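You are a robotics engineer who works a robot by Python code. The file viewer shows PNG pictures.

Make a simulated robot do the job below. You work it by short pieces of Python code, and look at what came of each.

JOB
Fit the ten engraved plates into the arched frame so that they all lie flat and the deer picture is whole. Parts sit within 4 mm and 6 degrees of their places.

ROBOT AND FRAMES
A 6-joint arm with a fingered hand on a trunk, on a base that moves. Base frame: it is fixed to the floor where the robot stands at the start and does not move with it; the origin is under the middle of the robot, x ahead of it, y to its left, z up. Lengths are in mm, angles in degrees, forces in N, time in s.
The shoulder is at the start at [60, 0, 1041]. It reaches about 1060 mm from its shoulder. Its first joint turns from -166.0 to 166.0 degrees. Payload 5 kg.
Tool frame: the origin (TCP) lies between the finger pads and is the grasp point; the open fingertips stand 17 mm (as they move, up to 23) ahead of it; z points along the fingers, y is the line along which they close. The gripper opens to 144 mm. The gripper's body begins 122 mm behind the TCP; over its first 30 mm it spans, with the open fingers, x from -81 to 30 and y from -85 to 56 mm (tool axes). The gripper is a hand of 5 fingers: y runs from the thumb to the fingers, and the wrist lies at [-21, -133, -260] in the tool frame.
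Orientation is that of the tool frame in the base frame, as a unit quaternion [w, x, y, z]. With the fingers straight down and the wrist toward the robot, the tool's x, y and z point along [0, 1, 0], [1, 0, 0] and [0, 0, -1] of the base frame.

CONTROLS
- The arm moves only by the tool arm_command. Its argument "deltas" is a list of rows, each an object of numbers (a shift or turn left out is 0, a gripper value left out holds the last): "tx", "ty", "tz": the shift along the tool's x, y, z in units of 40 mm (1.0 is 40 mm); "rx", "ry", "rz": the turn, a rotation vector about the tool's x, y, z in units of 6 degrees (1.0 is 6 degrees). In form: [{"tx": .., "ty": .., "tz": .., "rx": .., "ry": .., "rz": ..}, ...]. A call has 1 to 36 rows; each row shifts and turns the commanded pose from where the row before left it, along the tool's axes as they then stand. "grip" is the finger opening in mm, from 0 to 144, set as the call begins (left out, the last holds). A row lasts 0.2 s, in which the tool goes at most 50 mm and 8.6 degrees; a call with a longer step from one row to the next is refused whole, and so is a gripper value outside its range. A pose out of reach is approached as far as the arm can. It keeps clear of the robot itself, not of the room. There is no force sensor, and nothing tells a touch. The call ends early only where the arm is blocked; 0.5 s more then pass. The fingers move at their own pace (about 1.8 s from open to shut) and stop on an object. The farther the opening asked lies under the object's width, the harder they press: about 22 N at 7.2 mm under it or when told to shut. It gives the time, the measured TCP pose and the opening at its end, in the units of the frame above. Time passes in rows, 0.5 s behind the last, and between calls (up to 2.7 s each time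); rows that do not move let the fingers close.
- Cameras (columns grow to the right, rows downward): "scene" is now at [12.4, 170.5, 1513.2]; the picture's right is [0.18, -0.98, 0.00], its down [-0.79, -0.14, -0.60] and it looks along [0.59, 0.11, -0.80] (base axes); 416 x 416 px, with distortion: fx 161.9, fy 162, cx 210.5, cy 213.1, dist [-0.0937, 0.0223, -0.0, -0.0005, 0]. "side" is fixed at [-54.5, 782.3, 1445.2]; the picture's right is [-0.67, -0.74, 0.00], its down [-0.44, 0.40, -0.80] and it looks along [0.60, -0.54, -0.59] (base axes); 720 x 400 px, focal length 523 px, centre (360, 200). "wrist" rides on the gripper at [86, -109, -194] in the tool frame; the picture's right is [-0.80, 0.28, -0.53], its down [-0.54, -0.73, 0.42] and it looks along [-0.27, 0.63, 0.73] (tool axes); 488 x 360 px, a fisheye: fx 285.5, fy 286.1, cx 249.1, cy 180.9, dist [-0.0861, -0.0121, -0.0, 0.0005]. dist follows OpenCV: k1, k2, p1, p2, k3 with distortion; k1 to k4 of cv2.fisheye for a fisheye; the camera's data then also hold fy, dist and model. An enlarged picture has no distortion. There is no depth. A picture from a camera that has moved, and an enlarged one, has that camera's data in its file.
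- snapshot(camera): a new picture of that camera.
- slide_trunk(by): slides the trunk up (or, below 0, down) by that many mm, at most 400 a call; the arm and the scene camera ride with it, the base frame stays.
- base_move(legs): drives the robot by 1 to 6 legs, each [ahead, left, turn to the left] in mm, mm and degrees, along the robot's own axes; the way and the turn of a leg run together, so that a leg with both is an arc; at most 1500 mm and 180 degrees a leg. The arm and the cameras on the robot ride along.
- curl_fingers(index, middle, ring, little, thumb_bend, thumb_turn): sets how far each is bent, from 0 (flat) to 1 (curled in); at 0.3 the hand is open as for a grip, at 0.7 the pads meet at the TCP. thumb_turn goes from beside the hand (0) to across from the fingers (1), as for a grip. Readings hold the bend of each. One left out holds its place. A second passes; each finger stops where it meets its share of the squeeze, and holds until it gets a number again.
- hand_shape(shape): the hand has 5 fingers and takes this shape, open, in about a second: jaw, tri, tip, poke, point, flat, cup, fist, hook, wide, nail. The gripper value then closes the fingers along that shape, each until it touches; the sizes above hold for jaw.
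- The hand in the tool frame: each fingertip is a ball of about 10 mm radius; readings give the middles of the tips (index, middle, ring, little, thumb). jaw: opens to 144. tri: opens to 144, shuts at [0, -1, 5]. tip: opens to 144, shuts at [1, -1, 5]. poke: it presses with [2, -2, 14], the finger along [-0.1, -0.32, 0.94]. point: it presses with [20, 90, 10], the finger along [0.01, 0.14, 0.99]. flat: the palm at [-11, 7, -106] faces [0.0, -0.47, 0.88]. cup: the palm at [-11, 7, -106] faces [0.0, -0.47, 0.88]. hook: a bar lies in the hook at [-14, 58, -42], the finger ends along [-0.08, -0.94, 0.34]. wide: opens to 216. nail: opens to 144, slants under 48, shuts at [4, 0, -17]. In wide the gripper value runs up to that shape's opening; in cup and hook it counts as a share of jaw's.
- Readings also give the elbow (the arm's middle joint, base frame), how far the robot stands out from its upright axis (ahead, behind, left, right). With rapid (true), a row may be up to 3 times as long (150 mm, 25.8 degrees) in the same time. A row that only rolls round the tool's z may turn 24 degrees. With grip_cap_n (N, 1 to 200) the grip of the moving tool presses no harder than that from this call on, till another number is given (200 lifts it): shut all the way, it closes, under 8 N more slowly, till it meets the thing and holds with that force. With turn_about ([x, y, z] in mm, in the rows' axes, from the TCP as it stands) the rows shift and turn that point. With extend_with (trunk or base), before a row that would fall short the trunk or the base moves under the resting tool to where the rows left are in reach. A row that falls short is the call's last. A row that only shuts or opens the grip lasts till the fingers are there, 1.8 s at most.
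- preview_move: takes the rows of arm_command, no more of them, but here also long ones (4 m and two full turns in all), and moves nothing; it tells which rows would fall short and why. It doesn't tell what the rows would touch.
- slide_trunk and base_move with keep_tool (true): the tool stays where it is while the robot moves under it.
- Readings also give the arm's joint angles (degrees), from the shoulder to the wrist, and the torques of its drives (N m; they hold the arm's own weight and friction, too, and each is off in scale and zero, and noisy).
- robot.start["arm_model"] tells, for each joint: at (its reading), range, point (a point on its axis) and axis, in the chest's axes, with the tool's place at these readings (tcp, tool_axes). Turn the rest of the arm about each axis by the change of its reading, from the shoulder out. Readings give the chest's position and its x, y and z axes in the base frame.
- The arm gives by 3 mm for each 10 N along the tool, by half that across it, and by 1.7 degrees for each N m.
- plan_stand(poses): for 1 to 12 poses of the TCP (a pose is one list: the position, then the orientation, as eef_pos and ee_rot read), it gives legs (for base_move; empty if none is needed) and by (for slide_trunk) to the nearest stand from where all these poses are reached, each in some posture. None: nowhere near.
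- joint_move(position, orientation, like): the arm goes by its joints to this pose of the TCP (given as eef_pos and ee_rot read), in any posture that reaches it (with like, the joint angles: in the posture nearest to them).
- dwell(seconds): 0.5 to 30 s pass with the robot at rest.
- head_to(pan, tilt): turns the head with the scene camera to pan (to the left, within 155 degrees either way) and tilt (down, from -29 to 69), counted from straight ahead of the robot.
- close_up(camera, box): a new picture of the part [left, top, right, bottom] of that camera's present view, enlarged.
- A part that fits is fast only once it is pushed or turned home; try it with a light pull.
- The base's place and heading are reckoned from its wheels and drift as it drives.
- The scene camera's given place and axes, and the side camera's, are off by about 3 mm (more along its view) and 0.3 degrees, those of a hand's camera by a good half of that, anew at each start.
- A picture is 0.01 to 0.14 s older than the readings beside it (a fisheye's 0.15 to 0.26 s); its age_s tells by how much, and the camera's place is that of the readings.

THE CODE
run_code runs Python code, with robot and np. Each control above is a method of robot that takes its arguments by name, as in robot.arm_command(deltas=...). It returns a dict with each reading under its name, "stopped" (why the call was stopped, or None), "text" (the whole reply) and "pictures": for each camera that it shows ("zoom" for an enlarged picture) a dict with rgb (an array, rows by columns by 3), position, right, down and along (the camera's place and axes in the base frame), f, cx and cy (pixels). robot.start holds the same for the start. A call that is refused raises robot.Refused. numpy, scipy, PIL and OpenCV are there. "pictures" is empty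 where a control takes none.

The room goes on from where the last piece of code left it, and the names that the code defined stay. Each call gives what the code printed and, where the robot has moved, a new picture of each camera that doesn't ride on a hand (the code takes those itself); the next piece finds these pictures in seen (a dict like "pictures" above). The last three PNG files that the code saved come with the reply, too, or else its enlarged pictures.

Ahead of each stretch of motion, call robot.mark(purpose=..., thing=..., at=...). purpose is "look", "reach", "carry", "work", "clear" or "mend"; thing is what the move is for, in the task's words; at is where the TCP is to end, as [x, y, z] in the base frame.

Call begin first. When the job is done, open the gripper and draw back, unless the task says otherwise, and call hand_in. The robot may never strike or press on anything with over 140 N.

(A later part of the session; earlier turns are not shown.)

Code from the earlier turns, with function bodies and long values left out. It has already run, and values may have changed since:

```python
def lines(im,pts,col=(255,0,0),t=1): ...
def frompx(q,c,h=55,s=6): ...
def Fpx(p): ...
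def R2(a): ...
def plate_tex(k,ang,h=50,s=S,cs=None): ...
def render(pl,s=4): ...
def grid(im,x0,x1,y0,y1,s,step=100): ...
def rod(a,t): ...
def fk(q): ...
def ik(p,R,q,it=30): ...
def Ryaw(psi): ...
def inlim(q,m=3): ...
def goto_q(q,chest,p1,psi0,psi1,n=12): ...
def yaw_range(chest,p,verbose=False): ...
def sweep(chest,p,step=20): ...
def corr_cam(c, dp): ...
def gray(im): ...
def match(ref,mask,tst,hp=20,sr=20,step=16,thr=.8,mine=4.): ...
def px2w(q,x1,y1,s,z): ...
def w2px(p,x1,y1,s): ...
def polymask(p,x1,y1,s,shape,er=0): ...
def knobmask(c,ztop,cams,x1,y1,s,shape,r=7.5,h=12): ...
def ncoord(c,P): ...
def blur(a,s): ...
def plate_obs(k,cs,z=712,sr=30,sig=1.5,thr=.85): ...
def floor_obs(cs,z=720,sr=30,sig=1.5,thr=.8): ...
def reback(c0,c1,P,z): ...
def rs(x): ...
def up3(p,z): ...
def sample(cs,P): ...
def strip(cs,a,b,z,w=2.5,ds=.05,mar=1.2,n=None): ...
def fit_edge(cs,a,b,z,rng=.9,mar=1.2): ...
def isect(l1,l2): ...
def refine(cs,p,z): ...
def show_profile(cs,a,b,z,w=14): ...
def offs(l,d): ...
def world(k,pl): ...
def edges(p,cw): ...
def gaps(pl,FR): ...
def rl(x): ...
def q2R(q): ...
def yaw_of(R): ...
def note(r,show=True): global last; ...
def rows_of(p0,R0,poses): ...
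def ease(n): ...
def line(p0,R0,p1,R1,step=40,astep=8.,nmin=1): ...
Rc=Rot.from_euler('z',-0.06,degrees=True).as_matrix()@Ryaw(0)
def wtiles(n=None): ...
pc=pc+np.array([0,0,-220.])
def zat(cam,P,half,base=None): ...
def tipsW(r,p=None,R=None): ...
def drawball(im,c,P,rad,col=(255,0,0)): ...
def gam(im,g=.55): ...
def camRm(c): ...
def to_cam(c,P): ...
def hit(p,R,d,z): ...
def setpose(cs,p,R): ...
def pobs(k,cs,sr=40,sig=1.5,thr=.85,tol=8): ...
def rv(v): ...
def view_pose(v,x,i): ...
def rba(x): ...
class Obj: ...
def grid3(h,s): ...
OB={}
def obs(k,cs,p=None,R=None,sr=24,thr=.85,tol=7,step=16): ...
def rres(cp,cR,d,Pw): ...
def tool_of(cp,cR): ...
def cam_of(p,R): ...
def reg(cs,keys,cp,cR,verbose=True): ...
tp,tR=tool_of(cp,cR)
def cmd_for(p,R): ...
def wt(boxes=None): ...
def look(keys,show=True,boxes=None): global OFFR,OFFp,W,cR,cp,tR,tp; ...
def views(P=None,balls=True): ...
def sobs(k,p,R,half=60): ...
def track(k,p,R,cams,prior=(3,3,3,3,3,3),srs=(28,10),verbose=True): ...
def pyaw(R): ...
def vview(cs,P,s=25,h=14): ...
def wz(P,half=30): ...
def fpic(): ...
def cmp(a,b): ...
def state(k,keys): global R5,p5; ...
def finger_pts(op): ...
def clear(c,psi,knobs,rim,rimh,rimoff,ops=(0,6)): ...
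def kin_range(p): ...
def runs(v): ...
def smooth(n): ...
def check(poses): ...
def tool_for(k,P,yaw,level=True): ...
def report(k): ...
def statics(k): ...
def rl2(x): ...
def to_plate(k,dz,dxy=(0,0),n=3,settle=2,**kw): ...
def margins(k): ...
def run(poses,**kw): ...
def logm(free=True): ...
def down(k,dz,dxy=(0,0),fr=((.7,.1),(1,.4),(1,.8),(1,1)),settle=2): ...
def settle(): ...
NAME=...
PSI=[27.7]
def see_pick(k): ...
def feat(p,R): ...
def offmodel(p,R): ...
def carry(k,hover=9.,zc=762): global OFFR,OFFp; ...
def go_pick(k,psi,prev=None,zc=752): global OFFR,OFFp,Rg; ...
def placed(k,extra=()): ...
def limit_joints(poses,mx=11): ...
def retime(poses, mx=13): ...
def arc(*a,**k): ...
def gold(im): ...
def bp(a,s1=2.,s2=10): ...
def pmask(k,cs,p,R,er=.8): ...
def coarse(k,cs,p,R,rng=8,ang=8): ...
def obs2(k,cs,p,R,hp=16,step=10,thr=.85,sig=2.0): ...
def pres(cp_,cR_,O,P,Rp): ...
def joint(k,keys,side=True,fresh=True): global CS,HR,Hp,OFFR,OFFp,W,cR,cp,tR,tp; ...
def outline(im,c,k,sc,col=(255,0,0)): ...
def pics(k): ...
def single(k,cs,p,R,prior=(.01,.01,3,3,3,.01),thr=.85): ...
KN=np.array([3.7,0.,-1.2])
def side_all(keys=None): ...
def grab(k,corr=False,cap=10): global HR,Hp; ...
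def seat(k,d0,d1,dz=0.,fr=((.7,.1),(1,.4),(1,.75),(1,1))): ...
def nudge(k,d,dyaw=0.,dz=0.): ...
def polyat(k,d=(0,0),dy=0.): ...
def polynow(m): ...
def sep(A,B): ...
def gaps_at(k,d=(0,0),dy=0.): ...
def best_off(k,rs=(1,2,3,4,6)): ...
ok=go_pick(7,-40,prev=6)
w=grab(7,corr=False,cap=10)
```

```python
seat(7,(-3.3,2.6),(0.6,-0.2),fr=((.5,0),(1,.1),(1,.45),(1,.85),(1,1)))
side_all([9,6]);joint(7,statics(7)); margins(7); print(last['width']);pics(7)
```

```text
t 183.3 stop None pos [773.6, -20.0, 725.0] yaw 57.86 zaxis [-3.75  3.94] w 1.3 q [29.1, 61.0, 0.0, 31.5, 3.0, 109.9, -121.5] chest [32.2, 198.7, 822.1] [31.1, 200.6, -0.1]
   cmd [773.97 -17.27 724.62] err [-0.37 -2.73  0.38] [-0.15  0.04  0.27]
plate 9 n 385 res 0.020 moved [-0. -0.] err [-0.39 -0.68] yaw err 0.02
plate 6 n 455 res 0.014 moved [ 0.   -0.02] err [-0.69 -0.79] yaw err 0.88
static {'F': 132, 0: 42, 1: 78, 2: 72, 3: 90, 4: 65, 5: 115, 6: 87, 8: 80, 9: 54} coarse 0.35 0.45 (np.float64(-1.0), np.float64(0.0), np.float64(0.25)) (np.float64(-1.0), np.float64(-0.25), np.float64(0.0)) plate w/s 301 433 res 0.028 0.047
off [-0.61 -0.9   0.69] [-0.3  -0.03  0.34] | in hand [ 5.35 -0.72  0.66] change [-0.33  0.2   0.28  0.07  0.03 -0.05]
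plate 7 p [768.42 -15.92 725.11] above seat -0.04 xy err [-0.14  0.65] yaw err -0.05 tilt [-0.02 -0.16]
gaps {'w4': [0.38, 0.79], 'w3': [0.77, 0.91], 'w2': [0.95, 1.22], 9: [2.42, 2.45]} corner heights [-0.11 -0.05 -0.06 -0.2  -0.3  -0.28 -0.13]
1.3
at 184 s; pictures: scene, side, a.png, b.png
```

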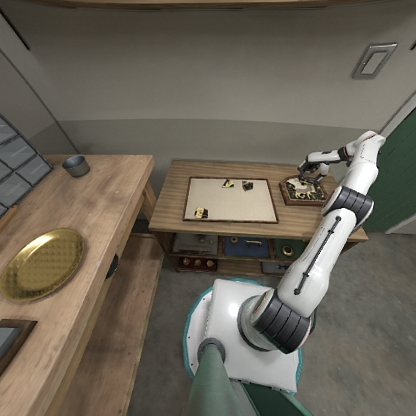

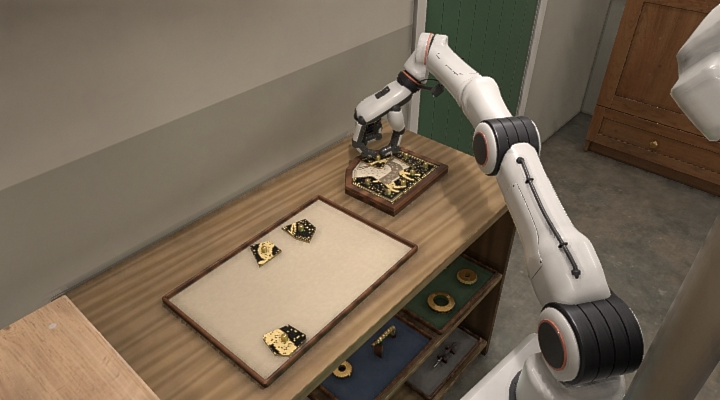

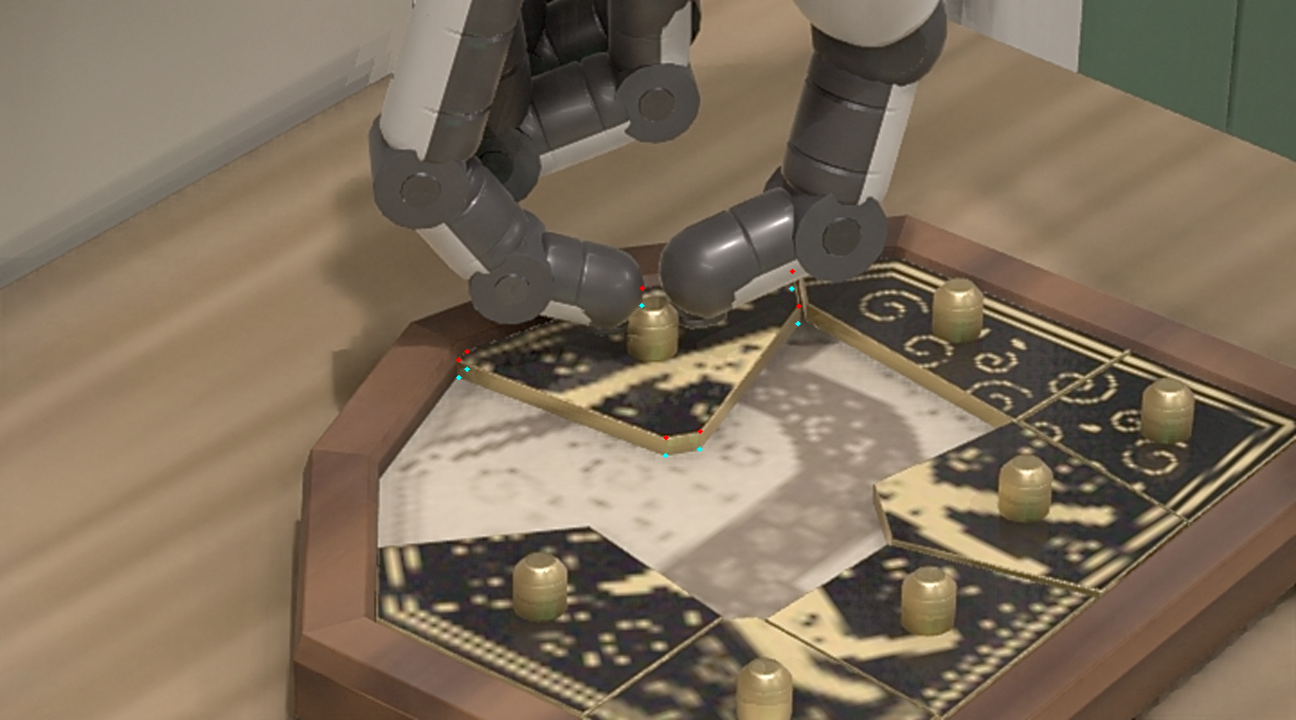

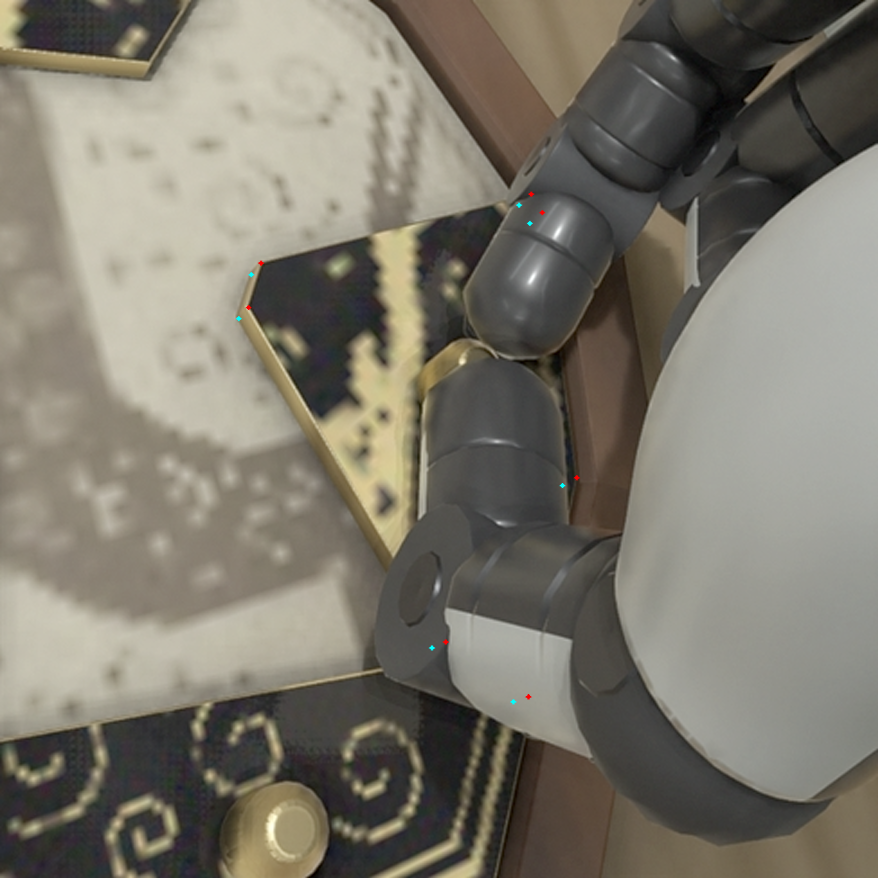

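```python
nudge(7,(0.7,-1.5))
side_all([9,6]);joint(7,statics(7)); margins(7); print(last['width'])
OB[7].state='placed'
for k in (3,2,8): print(k,{a:round(float(b),2) for a,b in gaps_at(k).items()})
best_off(3,(1,2,3,4,6,9)); best_off(2,(1,2,3,4,6,9))
OB[7].state='held'
```

```text
t 184.4 stop None pos [776.1, -20.9, 726.3] yaw 57.86 zaxis [-3.75  3.94] w 1.3 q [29.2, 61.8, 0.0, 30.1, 2.6, 110.7, -121.5] chest [32.1, 198.8, 822.1] [31.1, 200.6, -0.1]
   cmd [774.67 -18.77 724.62] err [ 1.43 -2.13  1.68] [-0.15  0.04  0.27]
plate 9 n 393 res 0.018 moved [0.   0.01] err [-0.39 -0.68] yaw err 0.04
plate 6 n 455 res 0.015 moved [-0.    0.03] err [-0.7  -0.76] yaw err 0.88
static {'F': 137, 0: 42, 1: 78, 2: 72, 3: 90, 4: 66, 5: 115, 6: 87, 8: 78, 9: 54} coarse 0.34 0.46 (np.float64(0.0), np.float64(0.0), np.float64(0.25)) (np.float64(0.0), np.float64(0.0), np.float64(0.25)) plate w/s 297 433 res 0.030 0.047
off [-0.44 -0.67  0.78] [-0.28 -0.02  0.35] | in hand [ 5.56 -0.76  0.69] change [ 0.02  0.18 -0.12  0.21 -0.03  0.03]
plate 7 p [769.09 -17.1  725.2 ] above seat 0.05 xy err [ 0.53 -0.53] yaw err 0.09 tilt [ 0.14 -0.27]
gaps {'w4': [0.35, 0.75], 'w3': [0.05, 0.07], 'w2': [-0.21, -0.03], 9: [1.99, 1.99]} corner heights [ 0.11  0.03  0.01 -0.21 -0.31 -0.24  0.08]
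1.3
3 {'w': 0.63, 5: 0.95, 7: 1.73}
2 {'w': 17.69, 0: 3.04, 6: 1.46, 7: 1.45, 9: 1.87}
8 {'w': 49.36, 1: 2.34, 4: 1.1, 5: 1.09, 6: 1.9, 7: 1.61}
1 [ 1.07 -0.25 -0.62] {'w': np.float64(1.13), 5: np.float64(1.07), 7: np.float64(1.18)}
2 [ 1.06 -0.25 -0.75] {'w': np.float64(1.19), 5: np.float64(1.14), 7: np.float64(1.06)}
3 [ 1.03 -0.38 -0.75] {'w': np.float64(1.3), 5: np.float64(1.03), 7: np.float64(1.09)}
4 [ 0.88 -0.5  -1.  ] {'w': np.float64(1.52), 5: np.float64(1.06), 7: np.float64(0.88)}
6 [ 0.96  0.   -0.75] {'w': np.float64(0.96), 5: np.float64(1.35), 7: np.float64(1.01)}
9 [ 0.64  0.   -1.12] {'w': np.float64(1.12), 5: np.float64(1.55), 7: np.float64(0.64)}
1 [ 1.49  0.12 -0.38] {'w': np.float64(17.4), 0: np.float64(3.14), 6: np.float64(1.61), 7: np.float64(1.49), 9: np.float64(1.5)}
2 [ 1.48  0.   -0.25] {'w': np.float64(17.57), 0: np.float64(3.02), 6: np.float64(1.48), 7: np.float64(1.55), 9: np.float64(1.62)}
3 [ 1.48  0.   -0.38] {'w': np.float64(17.51), 0: np.float64(3.01), 6: np.float64(1.48), 7: np.float64(1.6), 9: np.float64(1.5)}
4 [1.45 0.   0.  ] {'w': np.float64(17.69), 0: np.float64(3.04), 6: np.float64(1.46), 7: np.float64(1.45), 9: np.float64(1.87)}
6 [1.45 0.   0.  ] {'w': np.float64(17.69), 0: np.float64(3.04), 6: np.float64(1.46), 7: np.float64(1.45), 9: np.float64(1.87)}
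9 [1.45 0.   0.  ] {'w': np.float64(17.69), 0: np.float64(3.04), 6: np.float64(1.46), 7: np.float64(1.45), 9: np.float64(1.87)}
at 185 s; pictures: scene, side, 1368_zoom.png, 1369_zoom.png, 1370_zoom.png
```

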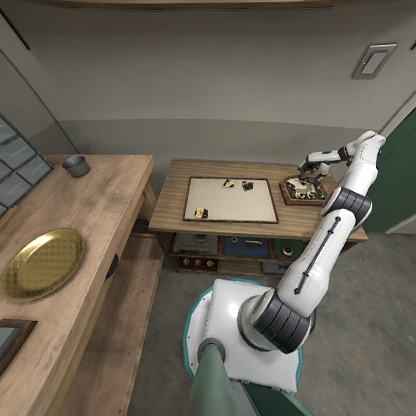

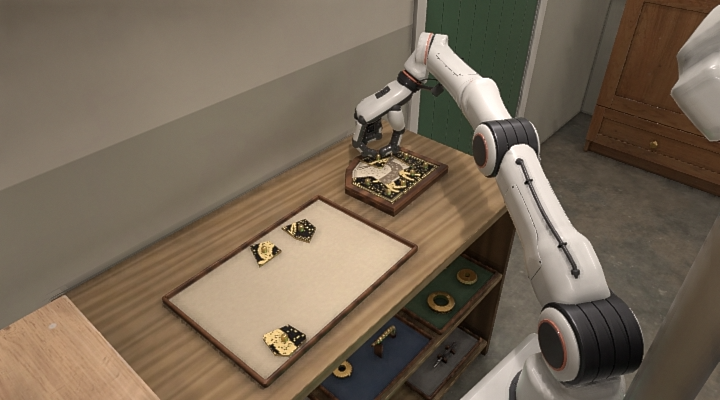

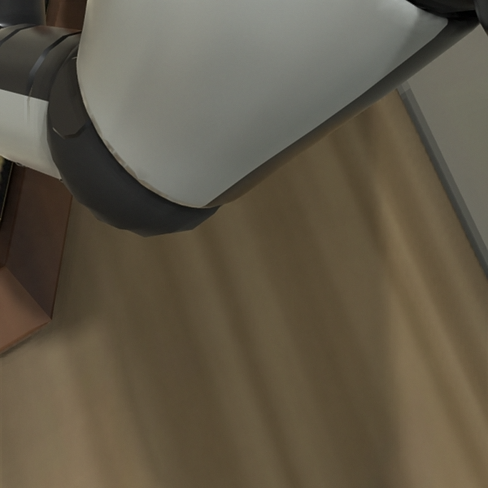

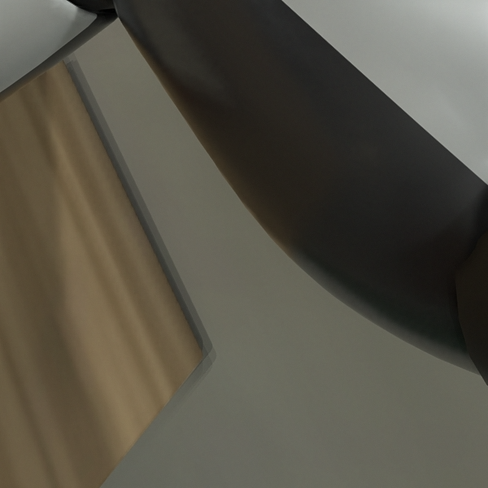

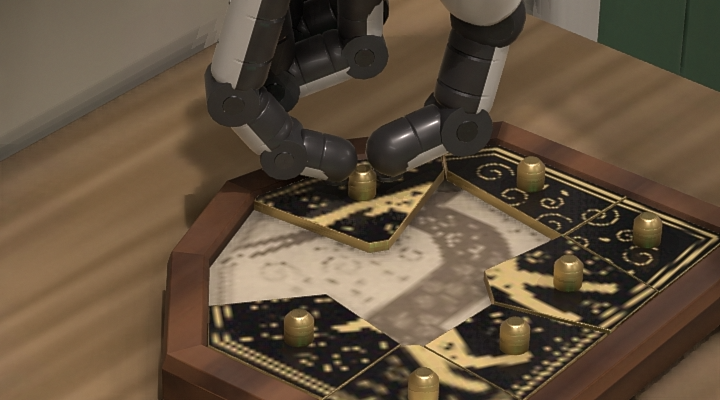

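```python
PSI[0]=yaw_of(Rc)
ok=go_pick(3,112,prev=7)
if ok:
    OB[7].state='placed'; side_all(); e=see_pick(3); pics(3)
```

```text
rows 16 qmin [   1.   40.   29.   -4.  108. -154.] qmax [  29.   61.   66.    3.  113. -121.] max step [4. 4. 7. 1. 2. 5.]
every row is in reach
t 186.4 stop None pos [776.3, -21.4, 726.1] yaw 57.86 zaxis [-3.75  3.94] w 19.8 q [29.2, 61.9, 0.0, 29.9, 2.6, 110.8, -121.5] chest [32.2, 198.7, 822.1] [31.2, 200.6, -0.1]
   cmd [774.67 -18.77 724.62] err [ 1.63 -2.63  1.48] [-0.15  0.04  0.27]
t 190.1 stop None pos [688.3, 294.9, 714.4] yaw 111.90 zaxis [-0.2  -0.16] w 19.8 q [1.8, 41.4, 0.0, 66.0, -1.7, 108.9, -153.9] chest [31.1, 198.9, 821.6] [31.1, 200.6, -0.1]
   cmd [688.16 296.44 712.84] err [ 0.14 -1.54  1.56] [-0.16  0.2  -0.1 ]
pred off [ 0.29 -2.48  0.24]
plate 0 n 291 res 0.019 moved [-0.    0.01] err [-0.88 -0.74] yaw err 0.08
plate 1 n 412 res 0.019 moved [-0. -0.] err [-1.19  0.65] yaw err 0.09
plate 4 n 532 res 0.013 moved [-0. -0.] err [0.18 0.43] yaw err 0.49
plate 5 n 705 res 0.014 moved [ 0. -0.] err [ 0.22 -0.06] yaw err 0.21
plate 6 n 455 res 0.014 moved [ 0.   -0.03] err [-0.69 -0.79] yaw err 0.87
plate 7 n 616 res 0.015 moved [-0.02  0.04] err [ 0.5  -0.48] yaw err 0.06
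plate 9 n 409 res 0.015 moved [-0.  0.] err [-0.39 -0.68] yaw err 0.04
reg {3: 70, 8: 88} res 0.021 [-0.17  0.02  0.04 -0.02  0.79  2.54]
tool [688.29 294.21 715.22] off [ 0.13 -2.23  2.38] [-0.17  0.02  0.04]
knob in tool [ 3.65 -0.29  0.95] err [-0.05 -0.29  2.15] tool tilt [-0.02 -0.17]
at 191 s; pictures: scene, side, a.png, b.png
```

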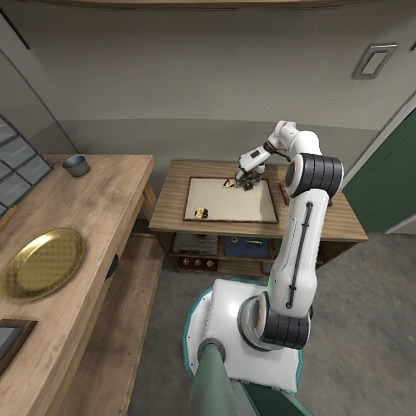

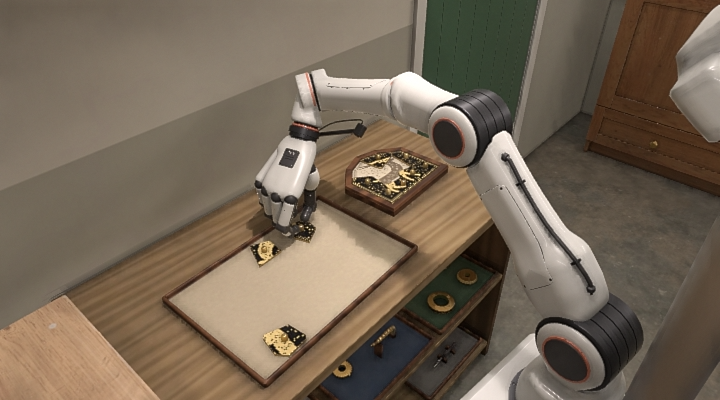

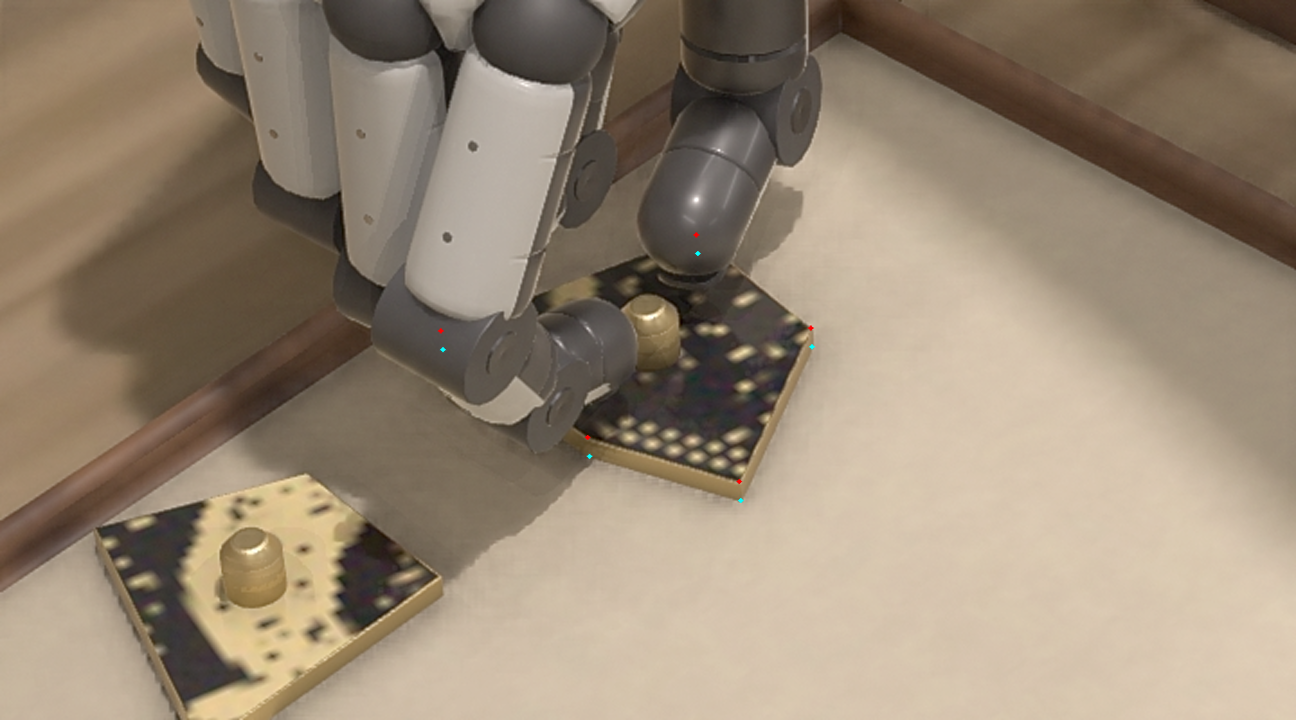

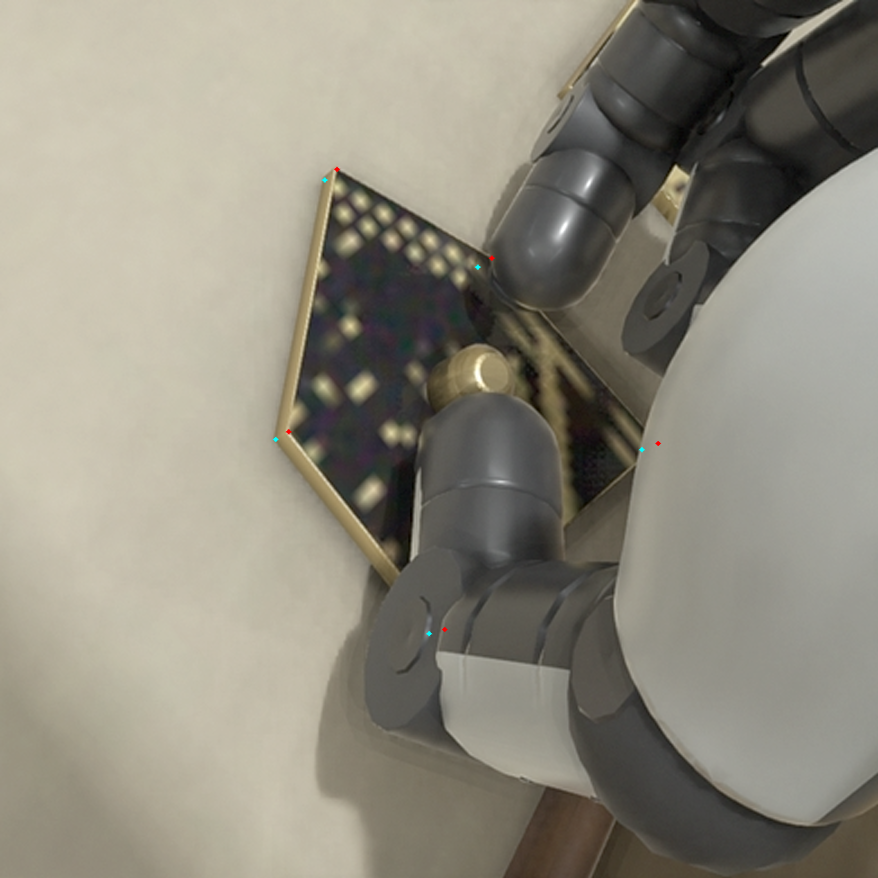

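```python
robot.mark(purpose='reach',thing='knob of the '+NAME[3],at=[float(v) for v in pc-[0,0,2.3]])
p1=pc+(OB[3].p-(tp+tR@KN))-[0,0,.2]; run([(p1,Rc)]); settle()
e=see_pick(3)
if np.abs(e).max()<1.1:
    w=grab(3,corr=False,cap=10); print('width',w)
    if 1.0<w<6 and carry(3,11):
        side_all(); joint(3,statics(3)); margins(3); pics(3); best_off(3,(1,2))
```

```text
t 191.5 stop None pos [687.6, 292.6, 711.3] yaw 111.90 zaxis [-0.2  -0.16] w 19.8 q [1.8, 41.5, 0.0, 66.3, -1.5, 108.5, -154.0] chest [31.1, 198.9, 821.6] [31.2, 200.6, -0.1]
   cmd [688.31 296.18 710.49] err [-0.71 -3.58  0.81] [-0.16  0.2  -0.1 ]
reg {3: 63, 8: 87} res 0.020 [ 0.01  0.    0.   -0.35 -0.36 -0.63]
tool [688.09 293.64 712.27] off [-0.23 -2.54  1.78] [-0.15  0.02  0.04]
knob in tool [ 3.25  0.16 -2.  ] err [-0.45  0.16 -0.8 ] tool tilt [-0.02 -0.15]
t 194.3 stop None pos [688.3, 293.3, 712.1] yaw 111.90 zaxis [-0.2  -0.16] w 3.7 q [1.8, 41.6, 0.0, 66.0, -1.6, 108.6, -154.0] chest [31.0, 198.9, 821.6] [31.1, 200.6, -0.1]
   cmd [688.31 296.18 710.49] err [-0.01 -2.88  1.61] [-0.16  0.2  -0.1 ]
[5.4, 10.9, -16.2] [2.9, -14.7, -18.0]
width 3.7
rows 17 qmin [   1.   36.   63.   -4.   75. -154.] qmax [  24.   41.   71.   18.  113. -104.] max step [3. 1. 1. 3. 4. 6.]
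every row is in reach
t 198.1 stop None pos [759.6, 38.6, 733.6] yaw 44.82 zaxis [-0.42  0.18] w 2.8 q [24.6, 37.3, 0.0, 70.0, 17.3, 75.7, -105.3] chest [31.0, 198.7, 821.3] [31.1, 200.6, -0.1]
   cmd [759.68  41.61 733.33] err [-0.08 -3.01  0.27] [0.22 0.27 0.03]
psi 44.79271776530405 pred off [-1.05 -0.98  1.12] width 2.8
plate 0 n 289 res 0.019 moved [-0. -0.] err [-0.88 -0.74] yaw err 0.07
plate 1 n 412 res 0.018 moved [-0.  0.] err [-1.19  0.66] yaw err 0.11
plate 4 n 532 res 0.015 moved [0. 0.] err [0.19 0.44] yaw err 0.48
plate 5 n 703 res 0.019 moved [ 0.01 -0.  ] err [ 0.23 -0.07] yaw err 0.20
plate 6 n 443 res 0.030 moved [0.   0.03] err [-0.69 -0.76] yaw err 0.87
plate 7 hidden
plate 9 n 409 res 0.017 moved [-0. -0.] err [-0.4  -0.68] yaw err 0.02
static {'F': 59, 1: 81, 2: 71, 4: 64, 5: 122, 6: 56, 7: 36, 8: 20, 9: 17} coarse 0.35 0.31 (np.float64(2.0), np.float64(-0.75), np.float64(-1.0)) (np.float64(3.0), np.float64(-1.0), np.float64(-0.75)) plate w/s 368 393 res 0.023 0.042
off [-1.07 -1.79  0.56] [-0.1   0.11  0.25] | in hand [ 3.99 -0.29 -1.07] change [ 0.23  1.49 -3.25  0.74 -0.29  0.63]
plate 3 p [755.59  42.44 734.97] above seat 9.82 xy err [-0.76 -0.5 ] yaw err 3.50 tilt [ 1.36 -0.76]
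gaps {'w5': [3.74, 1.77], 'w4': [2.44, -0.49], 7: [3.55, 0.2], 5: [1.39, -1.43]} corner heights [ 8.5   9.6  10.48 10.5   9.59]
1 [ 1.07 -0.25 -0.62] {'w': np.float64(1.13), 5: np.float64(1.07), 7: np.float64(1.15)}
2 [ 1.03 -0.25 -0.75] {'w': np.float64(1.19), 5: np.float64(1.13), 7: np.float64(1.03)}
at 199 s; pictures: scene, side, a.png, b.png
```

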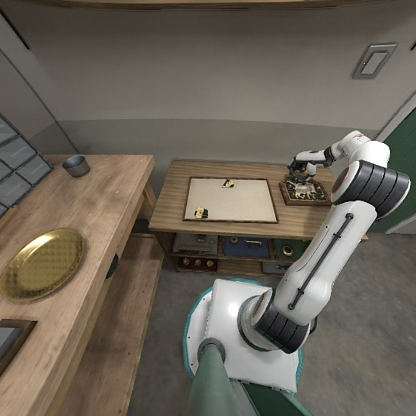

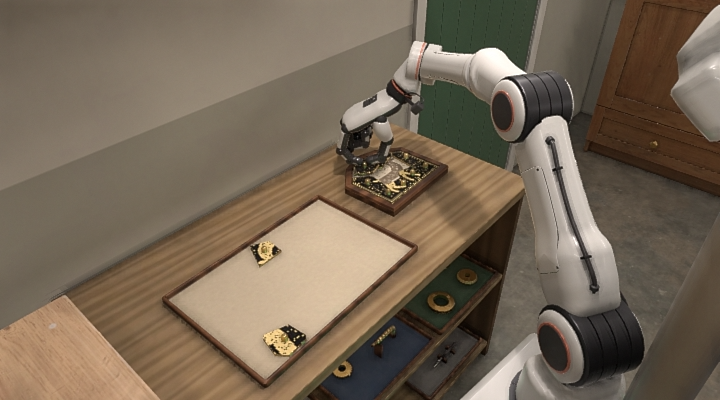

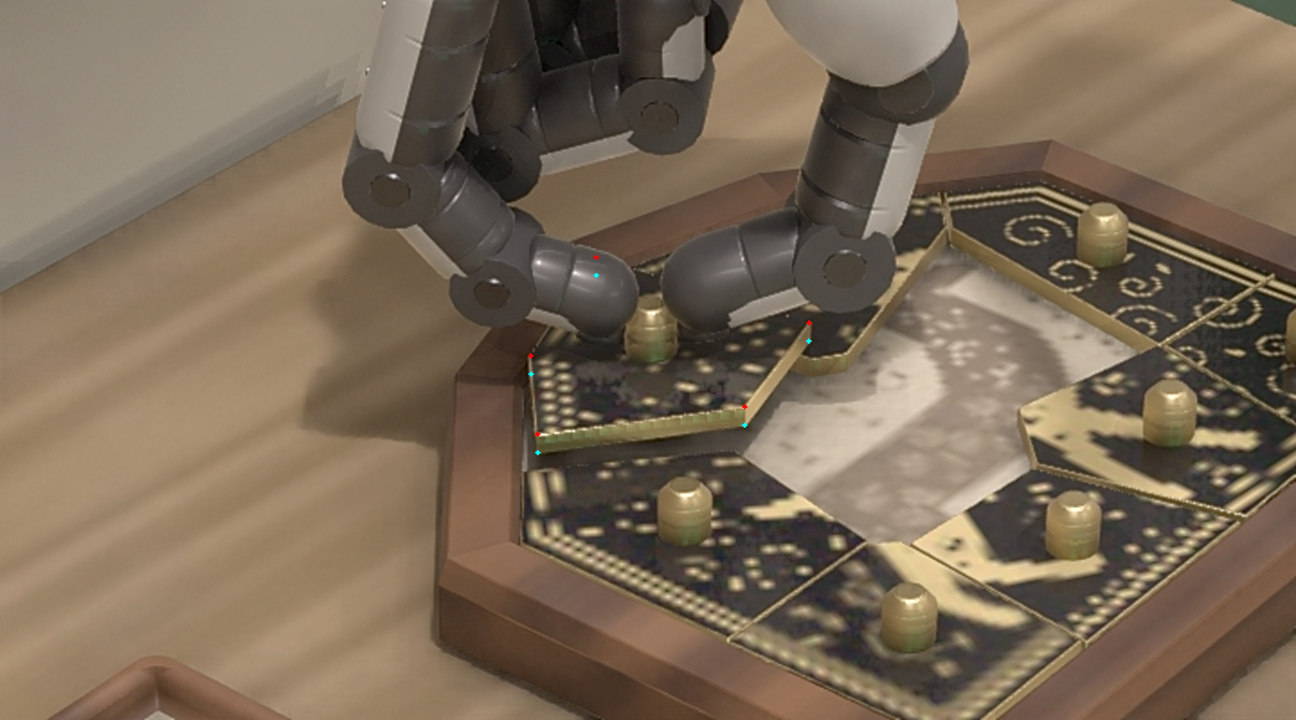

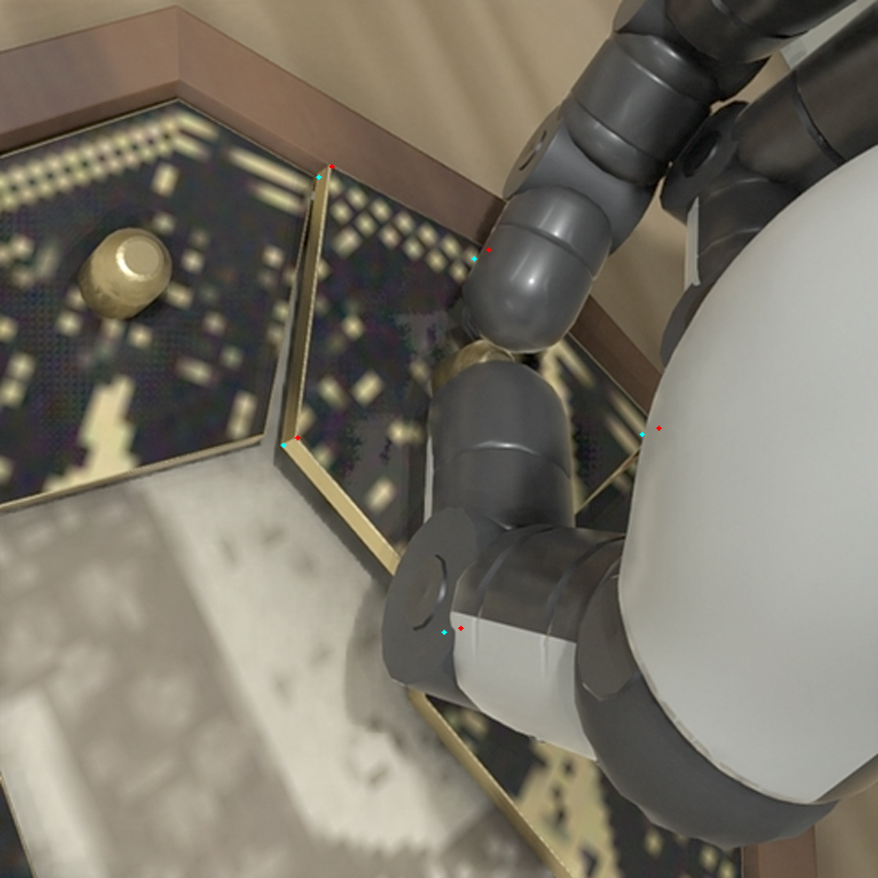

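```python
seat(3,(-.25,-.62),(-.25,-.62),dz=6.3,fr=((.6,.3),(1,.75),(1,1)))
joint(3,statics(3)); margins(3); print(last['width'])
```

```text
t 199.6 stop None pos [760.1, 37.3, 729.9] yaw 41.49 zaxis [ 1.22 -0.93] w 2.8 q [24.3, 34.6, 0.0, 74.9, 20.6, 69.0, -102.8] chest [31.0, 198.7, 821.3] [31.2, 200.6, -0.1]
   cmd [760.05  41.3  729.92] err [ 0.05 -4.   -0.02] [-0.05 -0.06  0.19]
static {'F': 51, 1: 80, 2: 71, 4: 63, 5: 121, 6: 37, 7: 27, 9: 21} coarse 0.33 0.35 (np.float64(-3.0), np.float64(-0.5), np.float64(0.0)) (np.float64(-3.0), np.float64(-0.25), np.float64(0.0)) plate w/s 364 389 res 0.027 0.047
off [-0.89 -1.61  0.94] [-0.13 -0.27  0.23] | in hand [ 4.29 -0.08 -0.97] change [-0.32  0.34  2.37  0.31  0.21  0.1 ]
plate 3 p [756.24  42.87 731.7 ] above seat 6.55 xy err [-0.11 -0.07] yaw err -2.38 tilt [-0.44 -0.48]
gaps {'w5': [-0.66, 0.82], 'w4': [0.36, 2.21], 7: [0.36, 2.98], 5: [0.31, 2.44]} corner heights [6.53 6.   6.21 6.75 6.74]
2.4
at 200 s; pictures: scene, side, 1467_zoom.png, 1468_zoom.png, 1469_zoom.png
```

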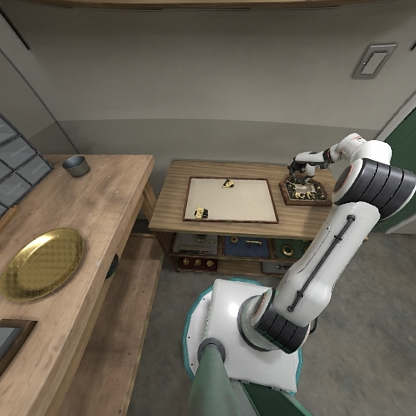

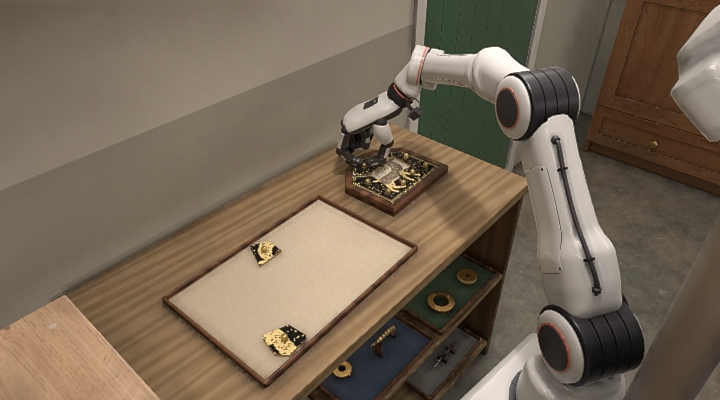

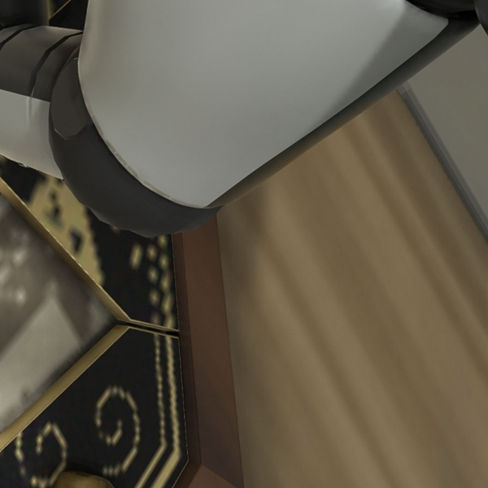

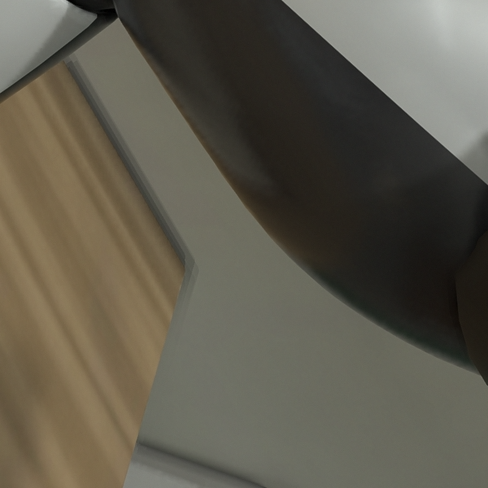

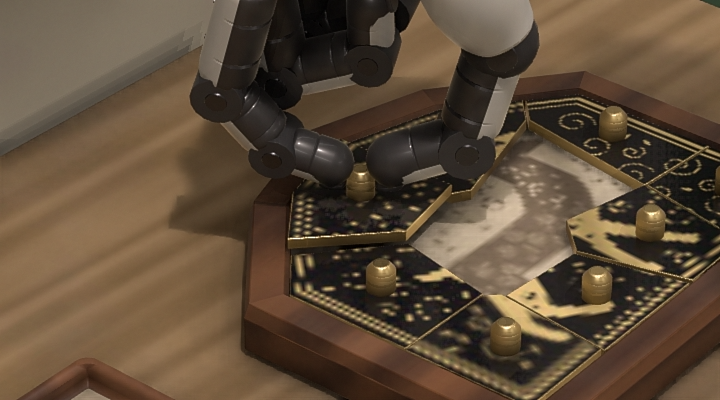

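```python
seat(3,(-.25,-.62),(-.25,-.62),dz=2.8,fr=((1,.05),(1,.4),(1,1)))
joint(3,statics(3)); margins(3); print(last['width'])
```

```text
t 201.0 stop None pos [759.9, 38.1, 726.1] yaw 43.69 zaxis [ 0.74 -1.19] w 2.4 q [24.3, 35.9, 0.0, 73.1, 19.1, 71.2, -104.6] chest [31.0, 198.7, 821.3] [31.2, 200.6, -0.1]
   cmd [760.04  40.87 726.17] err [-0.14 -2.77 -0.07] [0.13 0.03 0.02]
static {'F': 56, 1: 81, 2: 71, 4: 63, 5: 121, 6: 47, 7: 29, 9: 20} coarse 0.37 0.34 (np.float64(0.0), np.float64(0.0), np.float64(0.0)) (np.float64(0.0), np.float64(-0.25), np.float64(0.0)) plate w/s 362 386 res 0.028 0.041
off [-0.55 -2.22  0.96] [-0.06 -0.17  0.05] | in hand [ 4.35 -0.04 -0.91] change [-0.01  0.28  0.03  0.06  0.04  0.07]
plate 3 p [756.44  41.78 727.91] above seat 2.76 xy err [ 0.09 -1.16] yaw err -0.21 tilt [ 0.28 -0.28]
gaps {'w5': [1.35, 1.56], 'w4': [1.12, 1.2], 7: [0.47, 0.88], 5: [1.55, 1.85]} corner heights [2.35 2.56 2.81 2.88 2.65]
2.4
at 201 s; pictures: scene, side, 1487_zoom.png, 1488_zoom.png, 1489_zoom.png
```

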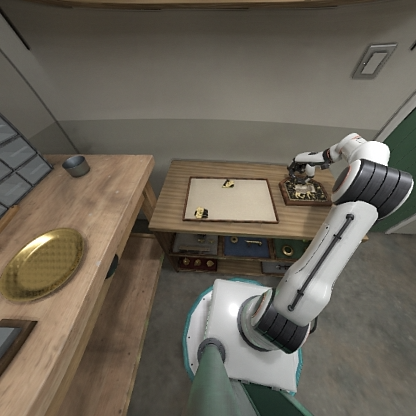

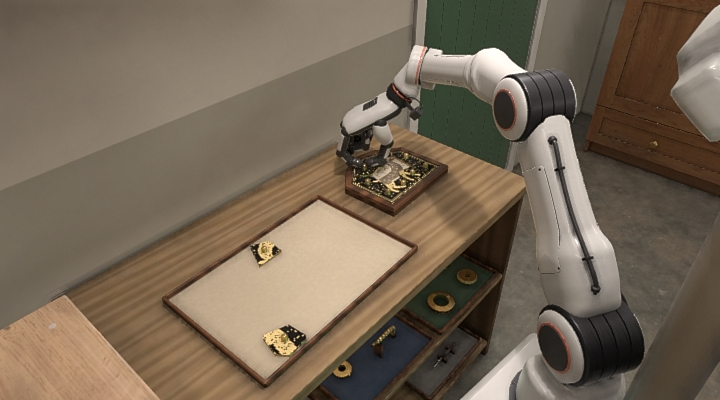

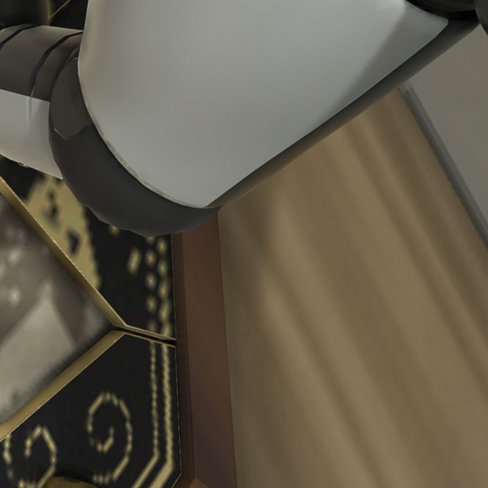

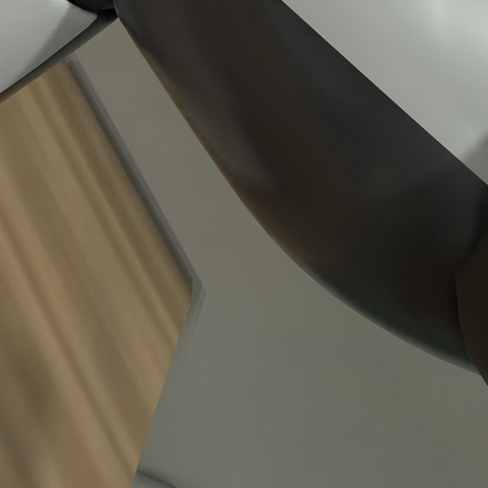

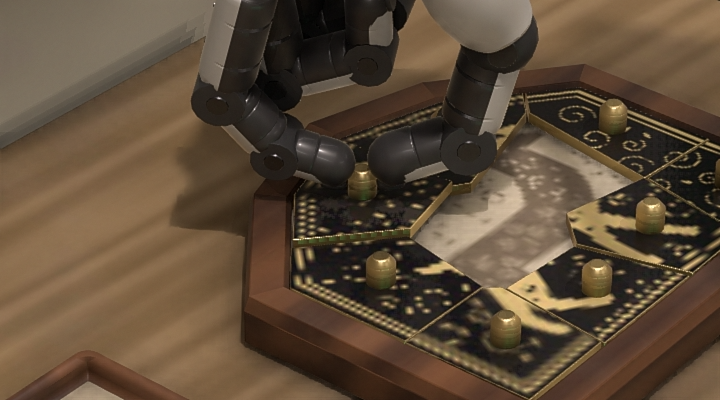

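```python
seat(3,(.35,-.4),(.8,.4),dz=0,fr=((1,.6),(1,1)))
side_all([5,6,9]);joint(3,statics(3)); margins(3); print(last['width'])
OB[3].state='placed'
for k in (2,8): print(k,{a:round(float(b),2) for a,b in gaps_at(k).items()})
best_off(2,(1,2)); best_off(8,(1,2,4))
OB[3].state='held'
```

```text
t 202.5 stop None pos [760.6, 39.5, 723.2] yaw 44.09 zaxis [ 0.77 -1.7 ] w 2.4 q [24.1, 35.9, 0.0, 73.2, 18.9, 70.9, -105.0] chest [31.0, 198.7, 821.3] [31.2, 200.6, -0.1]
   cmd [760.77  42.44 723.44] err [-0.17 -2.94 -0.24] [-0.11  0.29  0.21]
plate 5 n 705 res 0.018 moved [-0.12  0.08] err [0.11 0.01] yaw err 0.18
plate 6 n 451 res 0.032 moved [-0.   -0.03] err [-0.69 -0.8 ] yaw err 0.87
plate 9 n 409 res 0.016 moved [ 0. -0.] err [-0.4  -0.68] yaw err 0.03
static {'F': 52, 1: 81, 2: 71, 4: 63, 5: 121, 6: 48, 7: 30, 9: 18} coarse 0.33 0.35 (np.float64(0.0), np.float64(0.0), np.float64(0.0)) (np.float64(0.0), np.float64(-0.25), np.float64(0.0)) plate w/s 363 380 res 0.027 0.041
off [-1.24 -3.24  1.59] [-0.27  0.09  0.34] | in hand [ 4.35 -0.03 -0.87] change [-0.05 -0.15  0.16 -0.    0.01  0.03]
plate 3 p [756.46  42.32 725.75] above seat 0.60 xy err [ 0.11 -0.62] yaw err 0.14 tilt [0.11 0.27]
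gaps {'w5': [1.16, 1.17], 'w4': [0.94, 0.74], 7: [1.14, 1.21], 5: [1.55, 1.54]} corner heights [0.5  0.67 0.52 0.28 0.34]
2.4
2 {'w': 17.69, 0: 3.04, 3: 8.02, 6: 1.46, 7: 1.43, 9: 1.87}
8 {'w': 49.36, 1: 2.33, 3: 1.06, 4: 1.1, 5: 1.18, 6: 1.92, 7: 1.58}
1 [ 1.48  0.   -0.38] {'w': np.float64(17.51), 0: np.float64(3.01), 3: np.float64(8.34), 6: np.float64(1.48), 7: np.float64(1.58), 9: np.float64(1.5)}
2 [ 1.47  0.   -0.25] {'w': np.float64(17.57), 0: np.float64(3.02), 3: np.float64(8.21), 6: np.float64(1.47), 7: np.float64(1.53), 9: np.float64(1.62)}
1 [ 1.34 -0.12 -0.62] {'w': np.float64(49.67), 1: np.float64(2.16), 3: np.float64(1.4), 4: np.float64(1.4), 5: np.float64(1.81), 6: np.float64(1.34), 7: np.float64(1.44)}
2 [ 1.27  0.   -0.75] {'w': np.float64(49.77), 1: np.float64(2.28), 3: np.float64(1.33), 4: np.float64(1.58), 5: np.float64(1.93), 6: np.float64(1.32), 7: np.float64(1.27)}
4 [ 1.24  0.   -0.5 ] {'w': np.float64(49.73), 1: np.float64(2.29), 3: np.float64(1.24), 4: np.float64(1.42), 5: np.float64(1.68), 6: np.float64(1.52), 7: np.float64(1.37)}
at 203 s; pictures: scene, side, 1510_zoom.png, 1511_zoom.png, 1512_zoom.png
```

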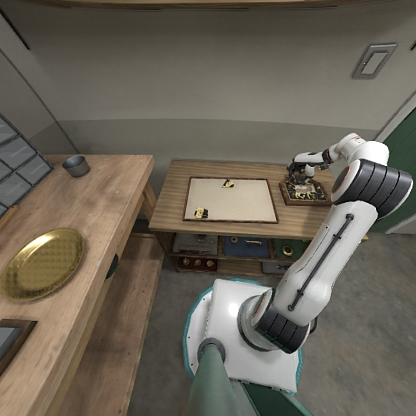

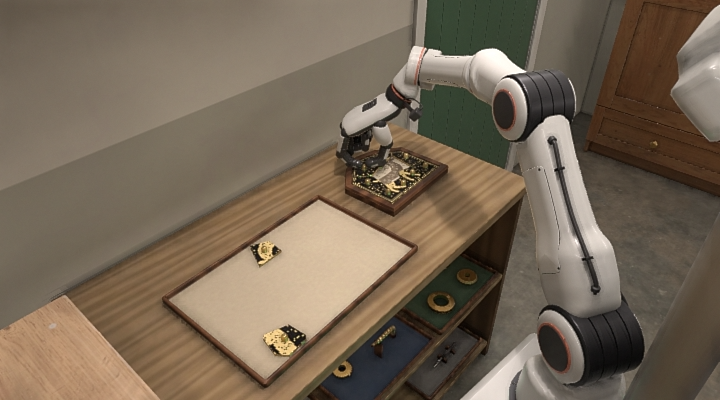

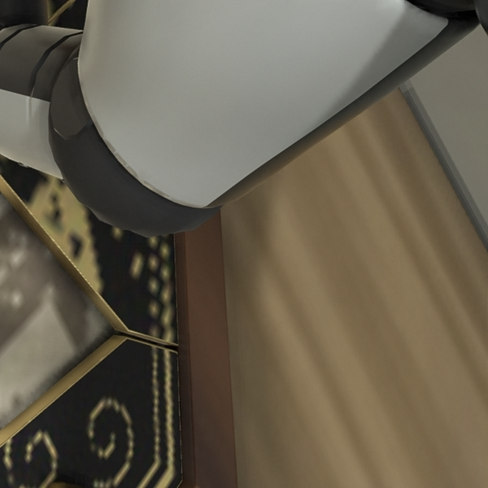

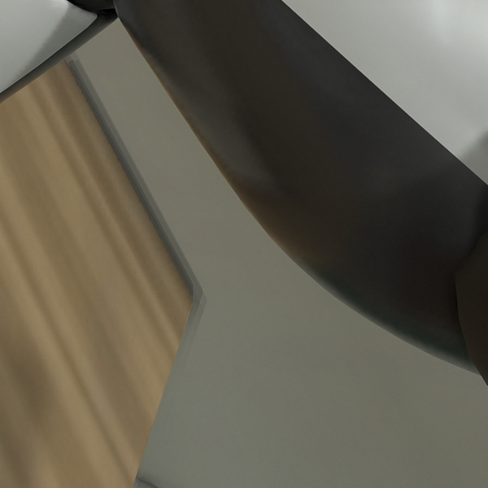

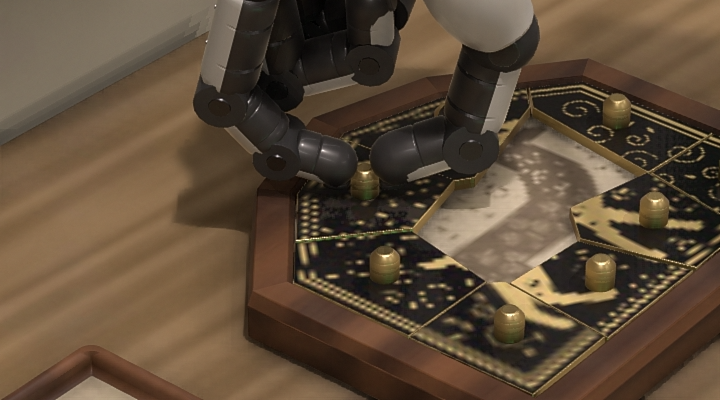

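```python
nudge(3,(.8,.9),dz=-.7)
side_all([5,6,9]);joint(3,statics(3)); margins(3); print(last['width'])
```

```text
t 203.5 stop None pos [761.0, 39.4, 723.7] yaw 44.09 zaxis [ 0.77 -1.7 ] w 2.4 q [24.0, 36.0, 0.0, 73.2, 19.0, 70.8, -104.9] chest [30.9, 198.7, 821.3] [31.1, 200.6, -0.1]
   cmd [761.57  43.34 722.74] err [-0.57 -3.94  0.96] [-0.11  0.29  0.21]
plate 5 n 705 res 0.018 moved [ 0.02 -0.03] err [ 0.13 -0.02] yaw err 0.18
plate 6 n 451 res 0.030 moved [-0.    0.02] err [-0.7  -0.78] yaw err 0.90
plate 9 n 409 res 0.015 moved [-0.  0.] err [-0.4  -0.68] yaw err 0.03
static {'F': 56, 1: 81, 2: 71, 4: 63, 5: 121, 6: 47, 7: 31, 9: 16} coarse 0.37 0.35 (np.float64(0.0), np.float64(0.0), np.float64(0.0)) (np.float64(0.0), np.float64(0.0), np.float64(0.0)) plate w/s 364 384 res 0.036 0.052
off [-1.48 -3.45  1.78] [-0.27  0.03  0.35] | in hand [ 4.42 -0.11 -0.91] change [-0.01  0.24  0.1   0.07 -0.08 -0.04]
plate 3 p [756.91  43.01 725.26] above seat 0.11 xy err [0.56 0.07] yaw err 0.04 tilt [0.21 0.09]
gaps {'w5': [0.29, 0.35], 'w4': [0.22, 0.1], 7: [1.66, 1.83], 5: [1.5, 1.57]} corner heights [-0.12  0.11  0.1  -0.06 -0.11]
2.1
at 204 s; pictures: scene, side, 1533_zoom.png, 1534_zoom.png, 1535_zoom.png
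```

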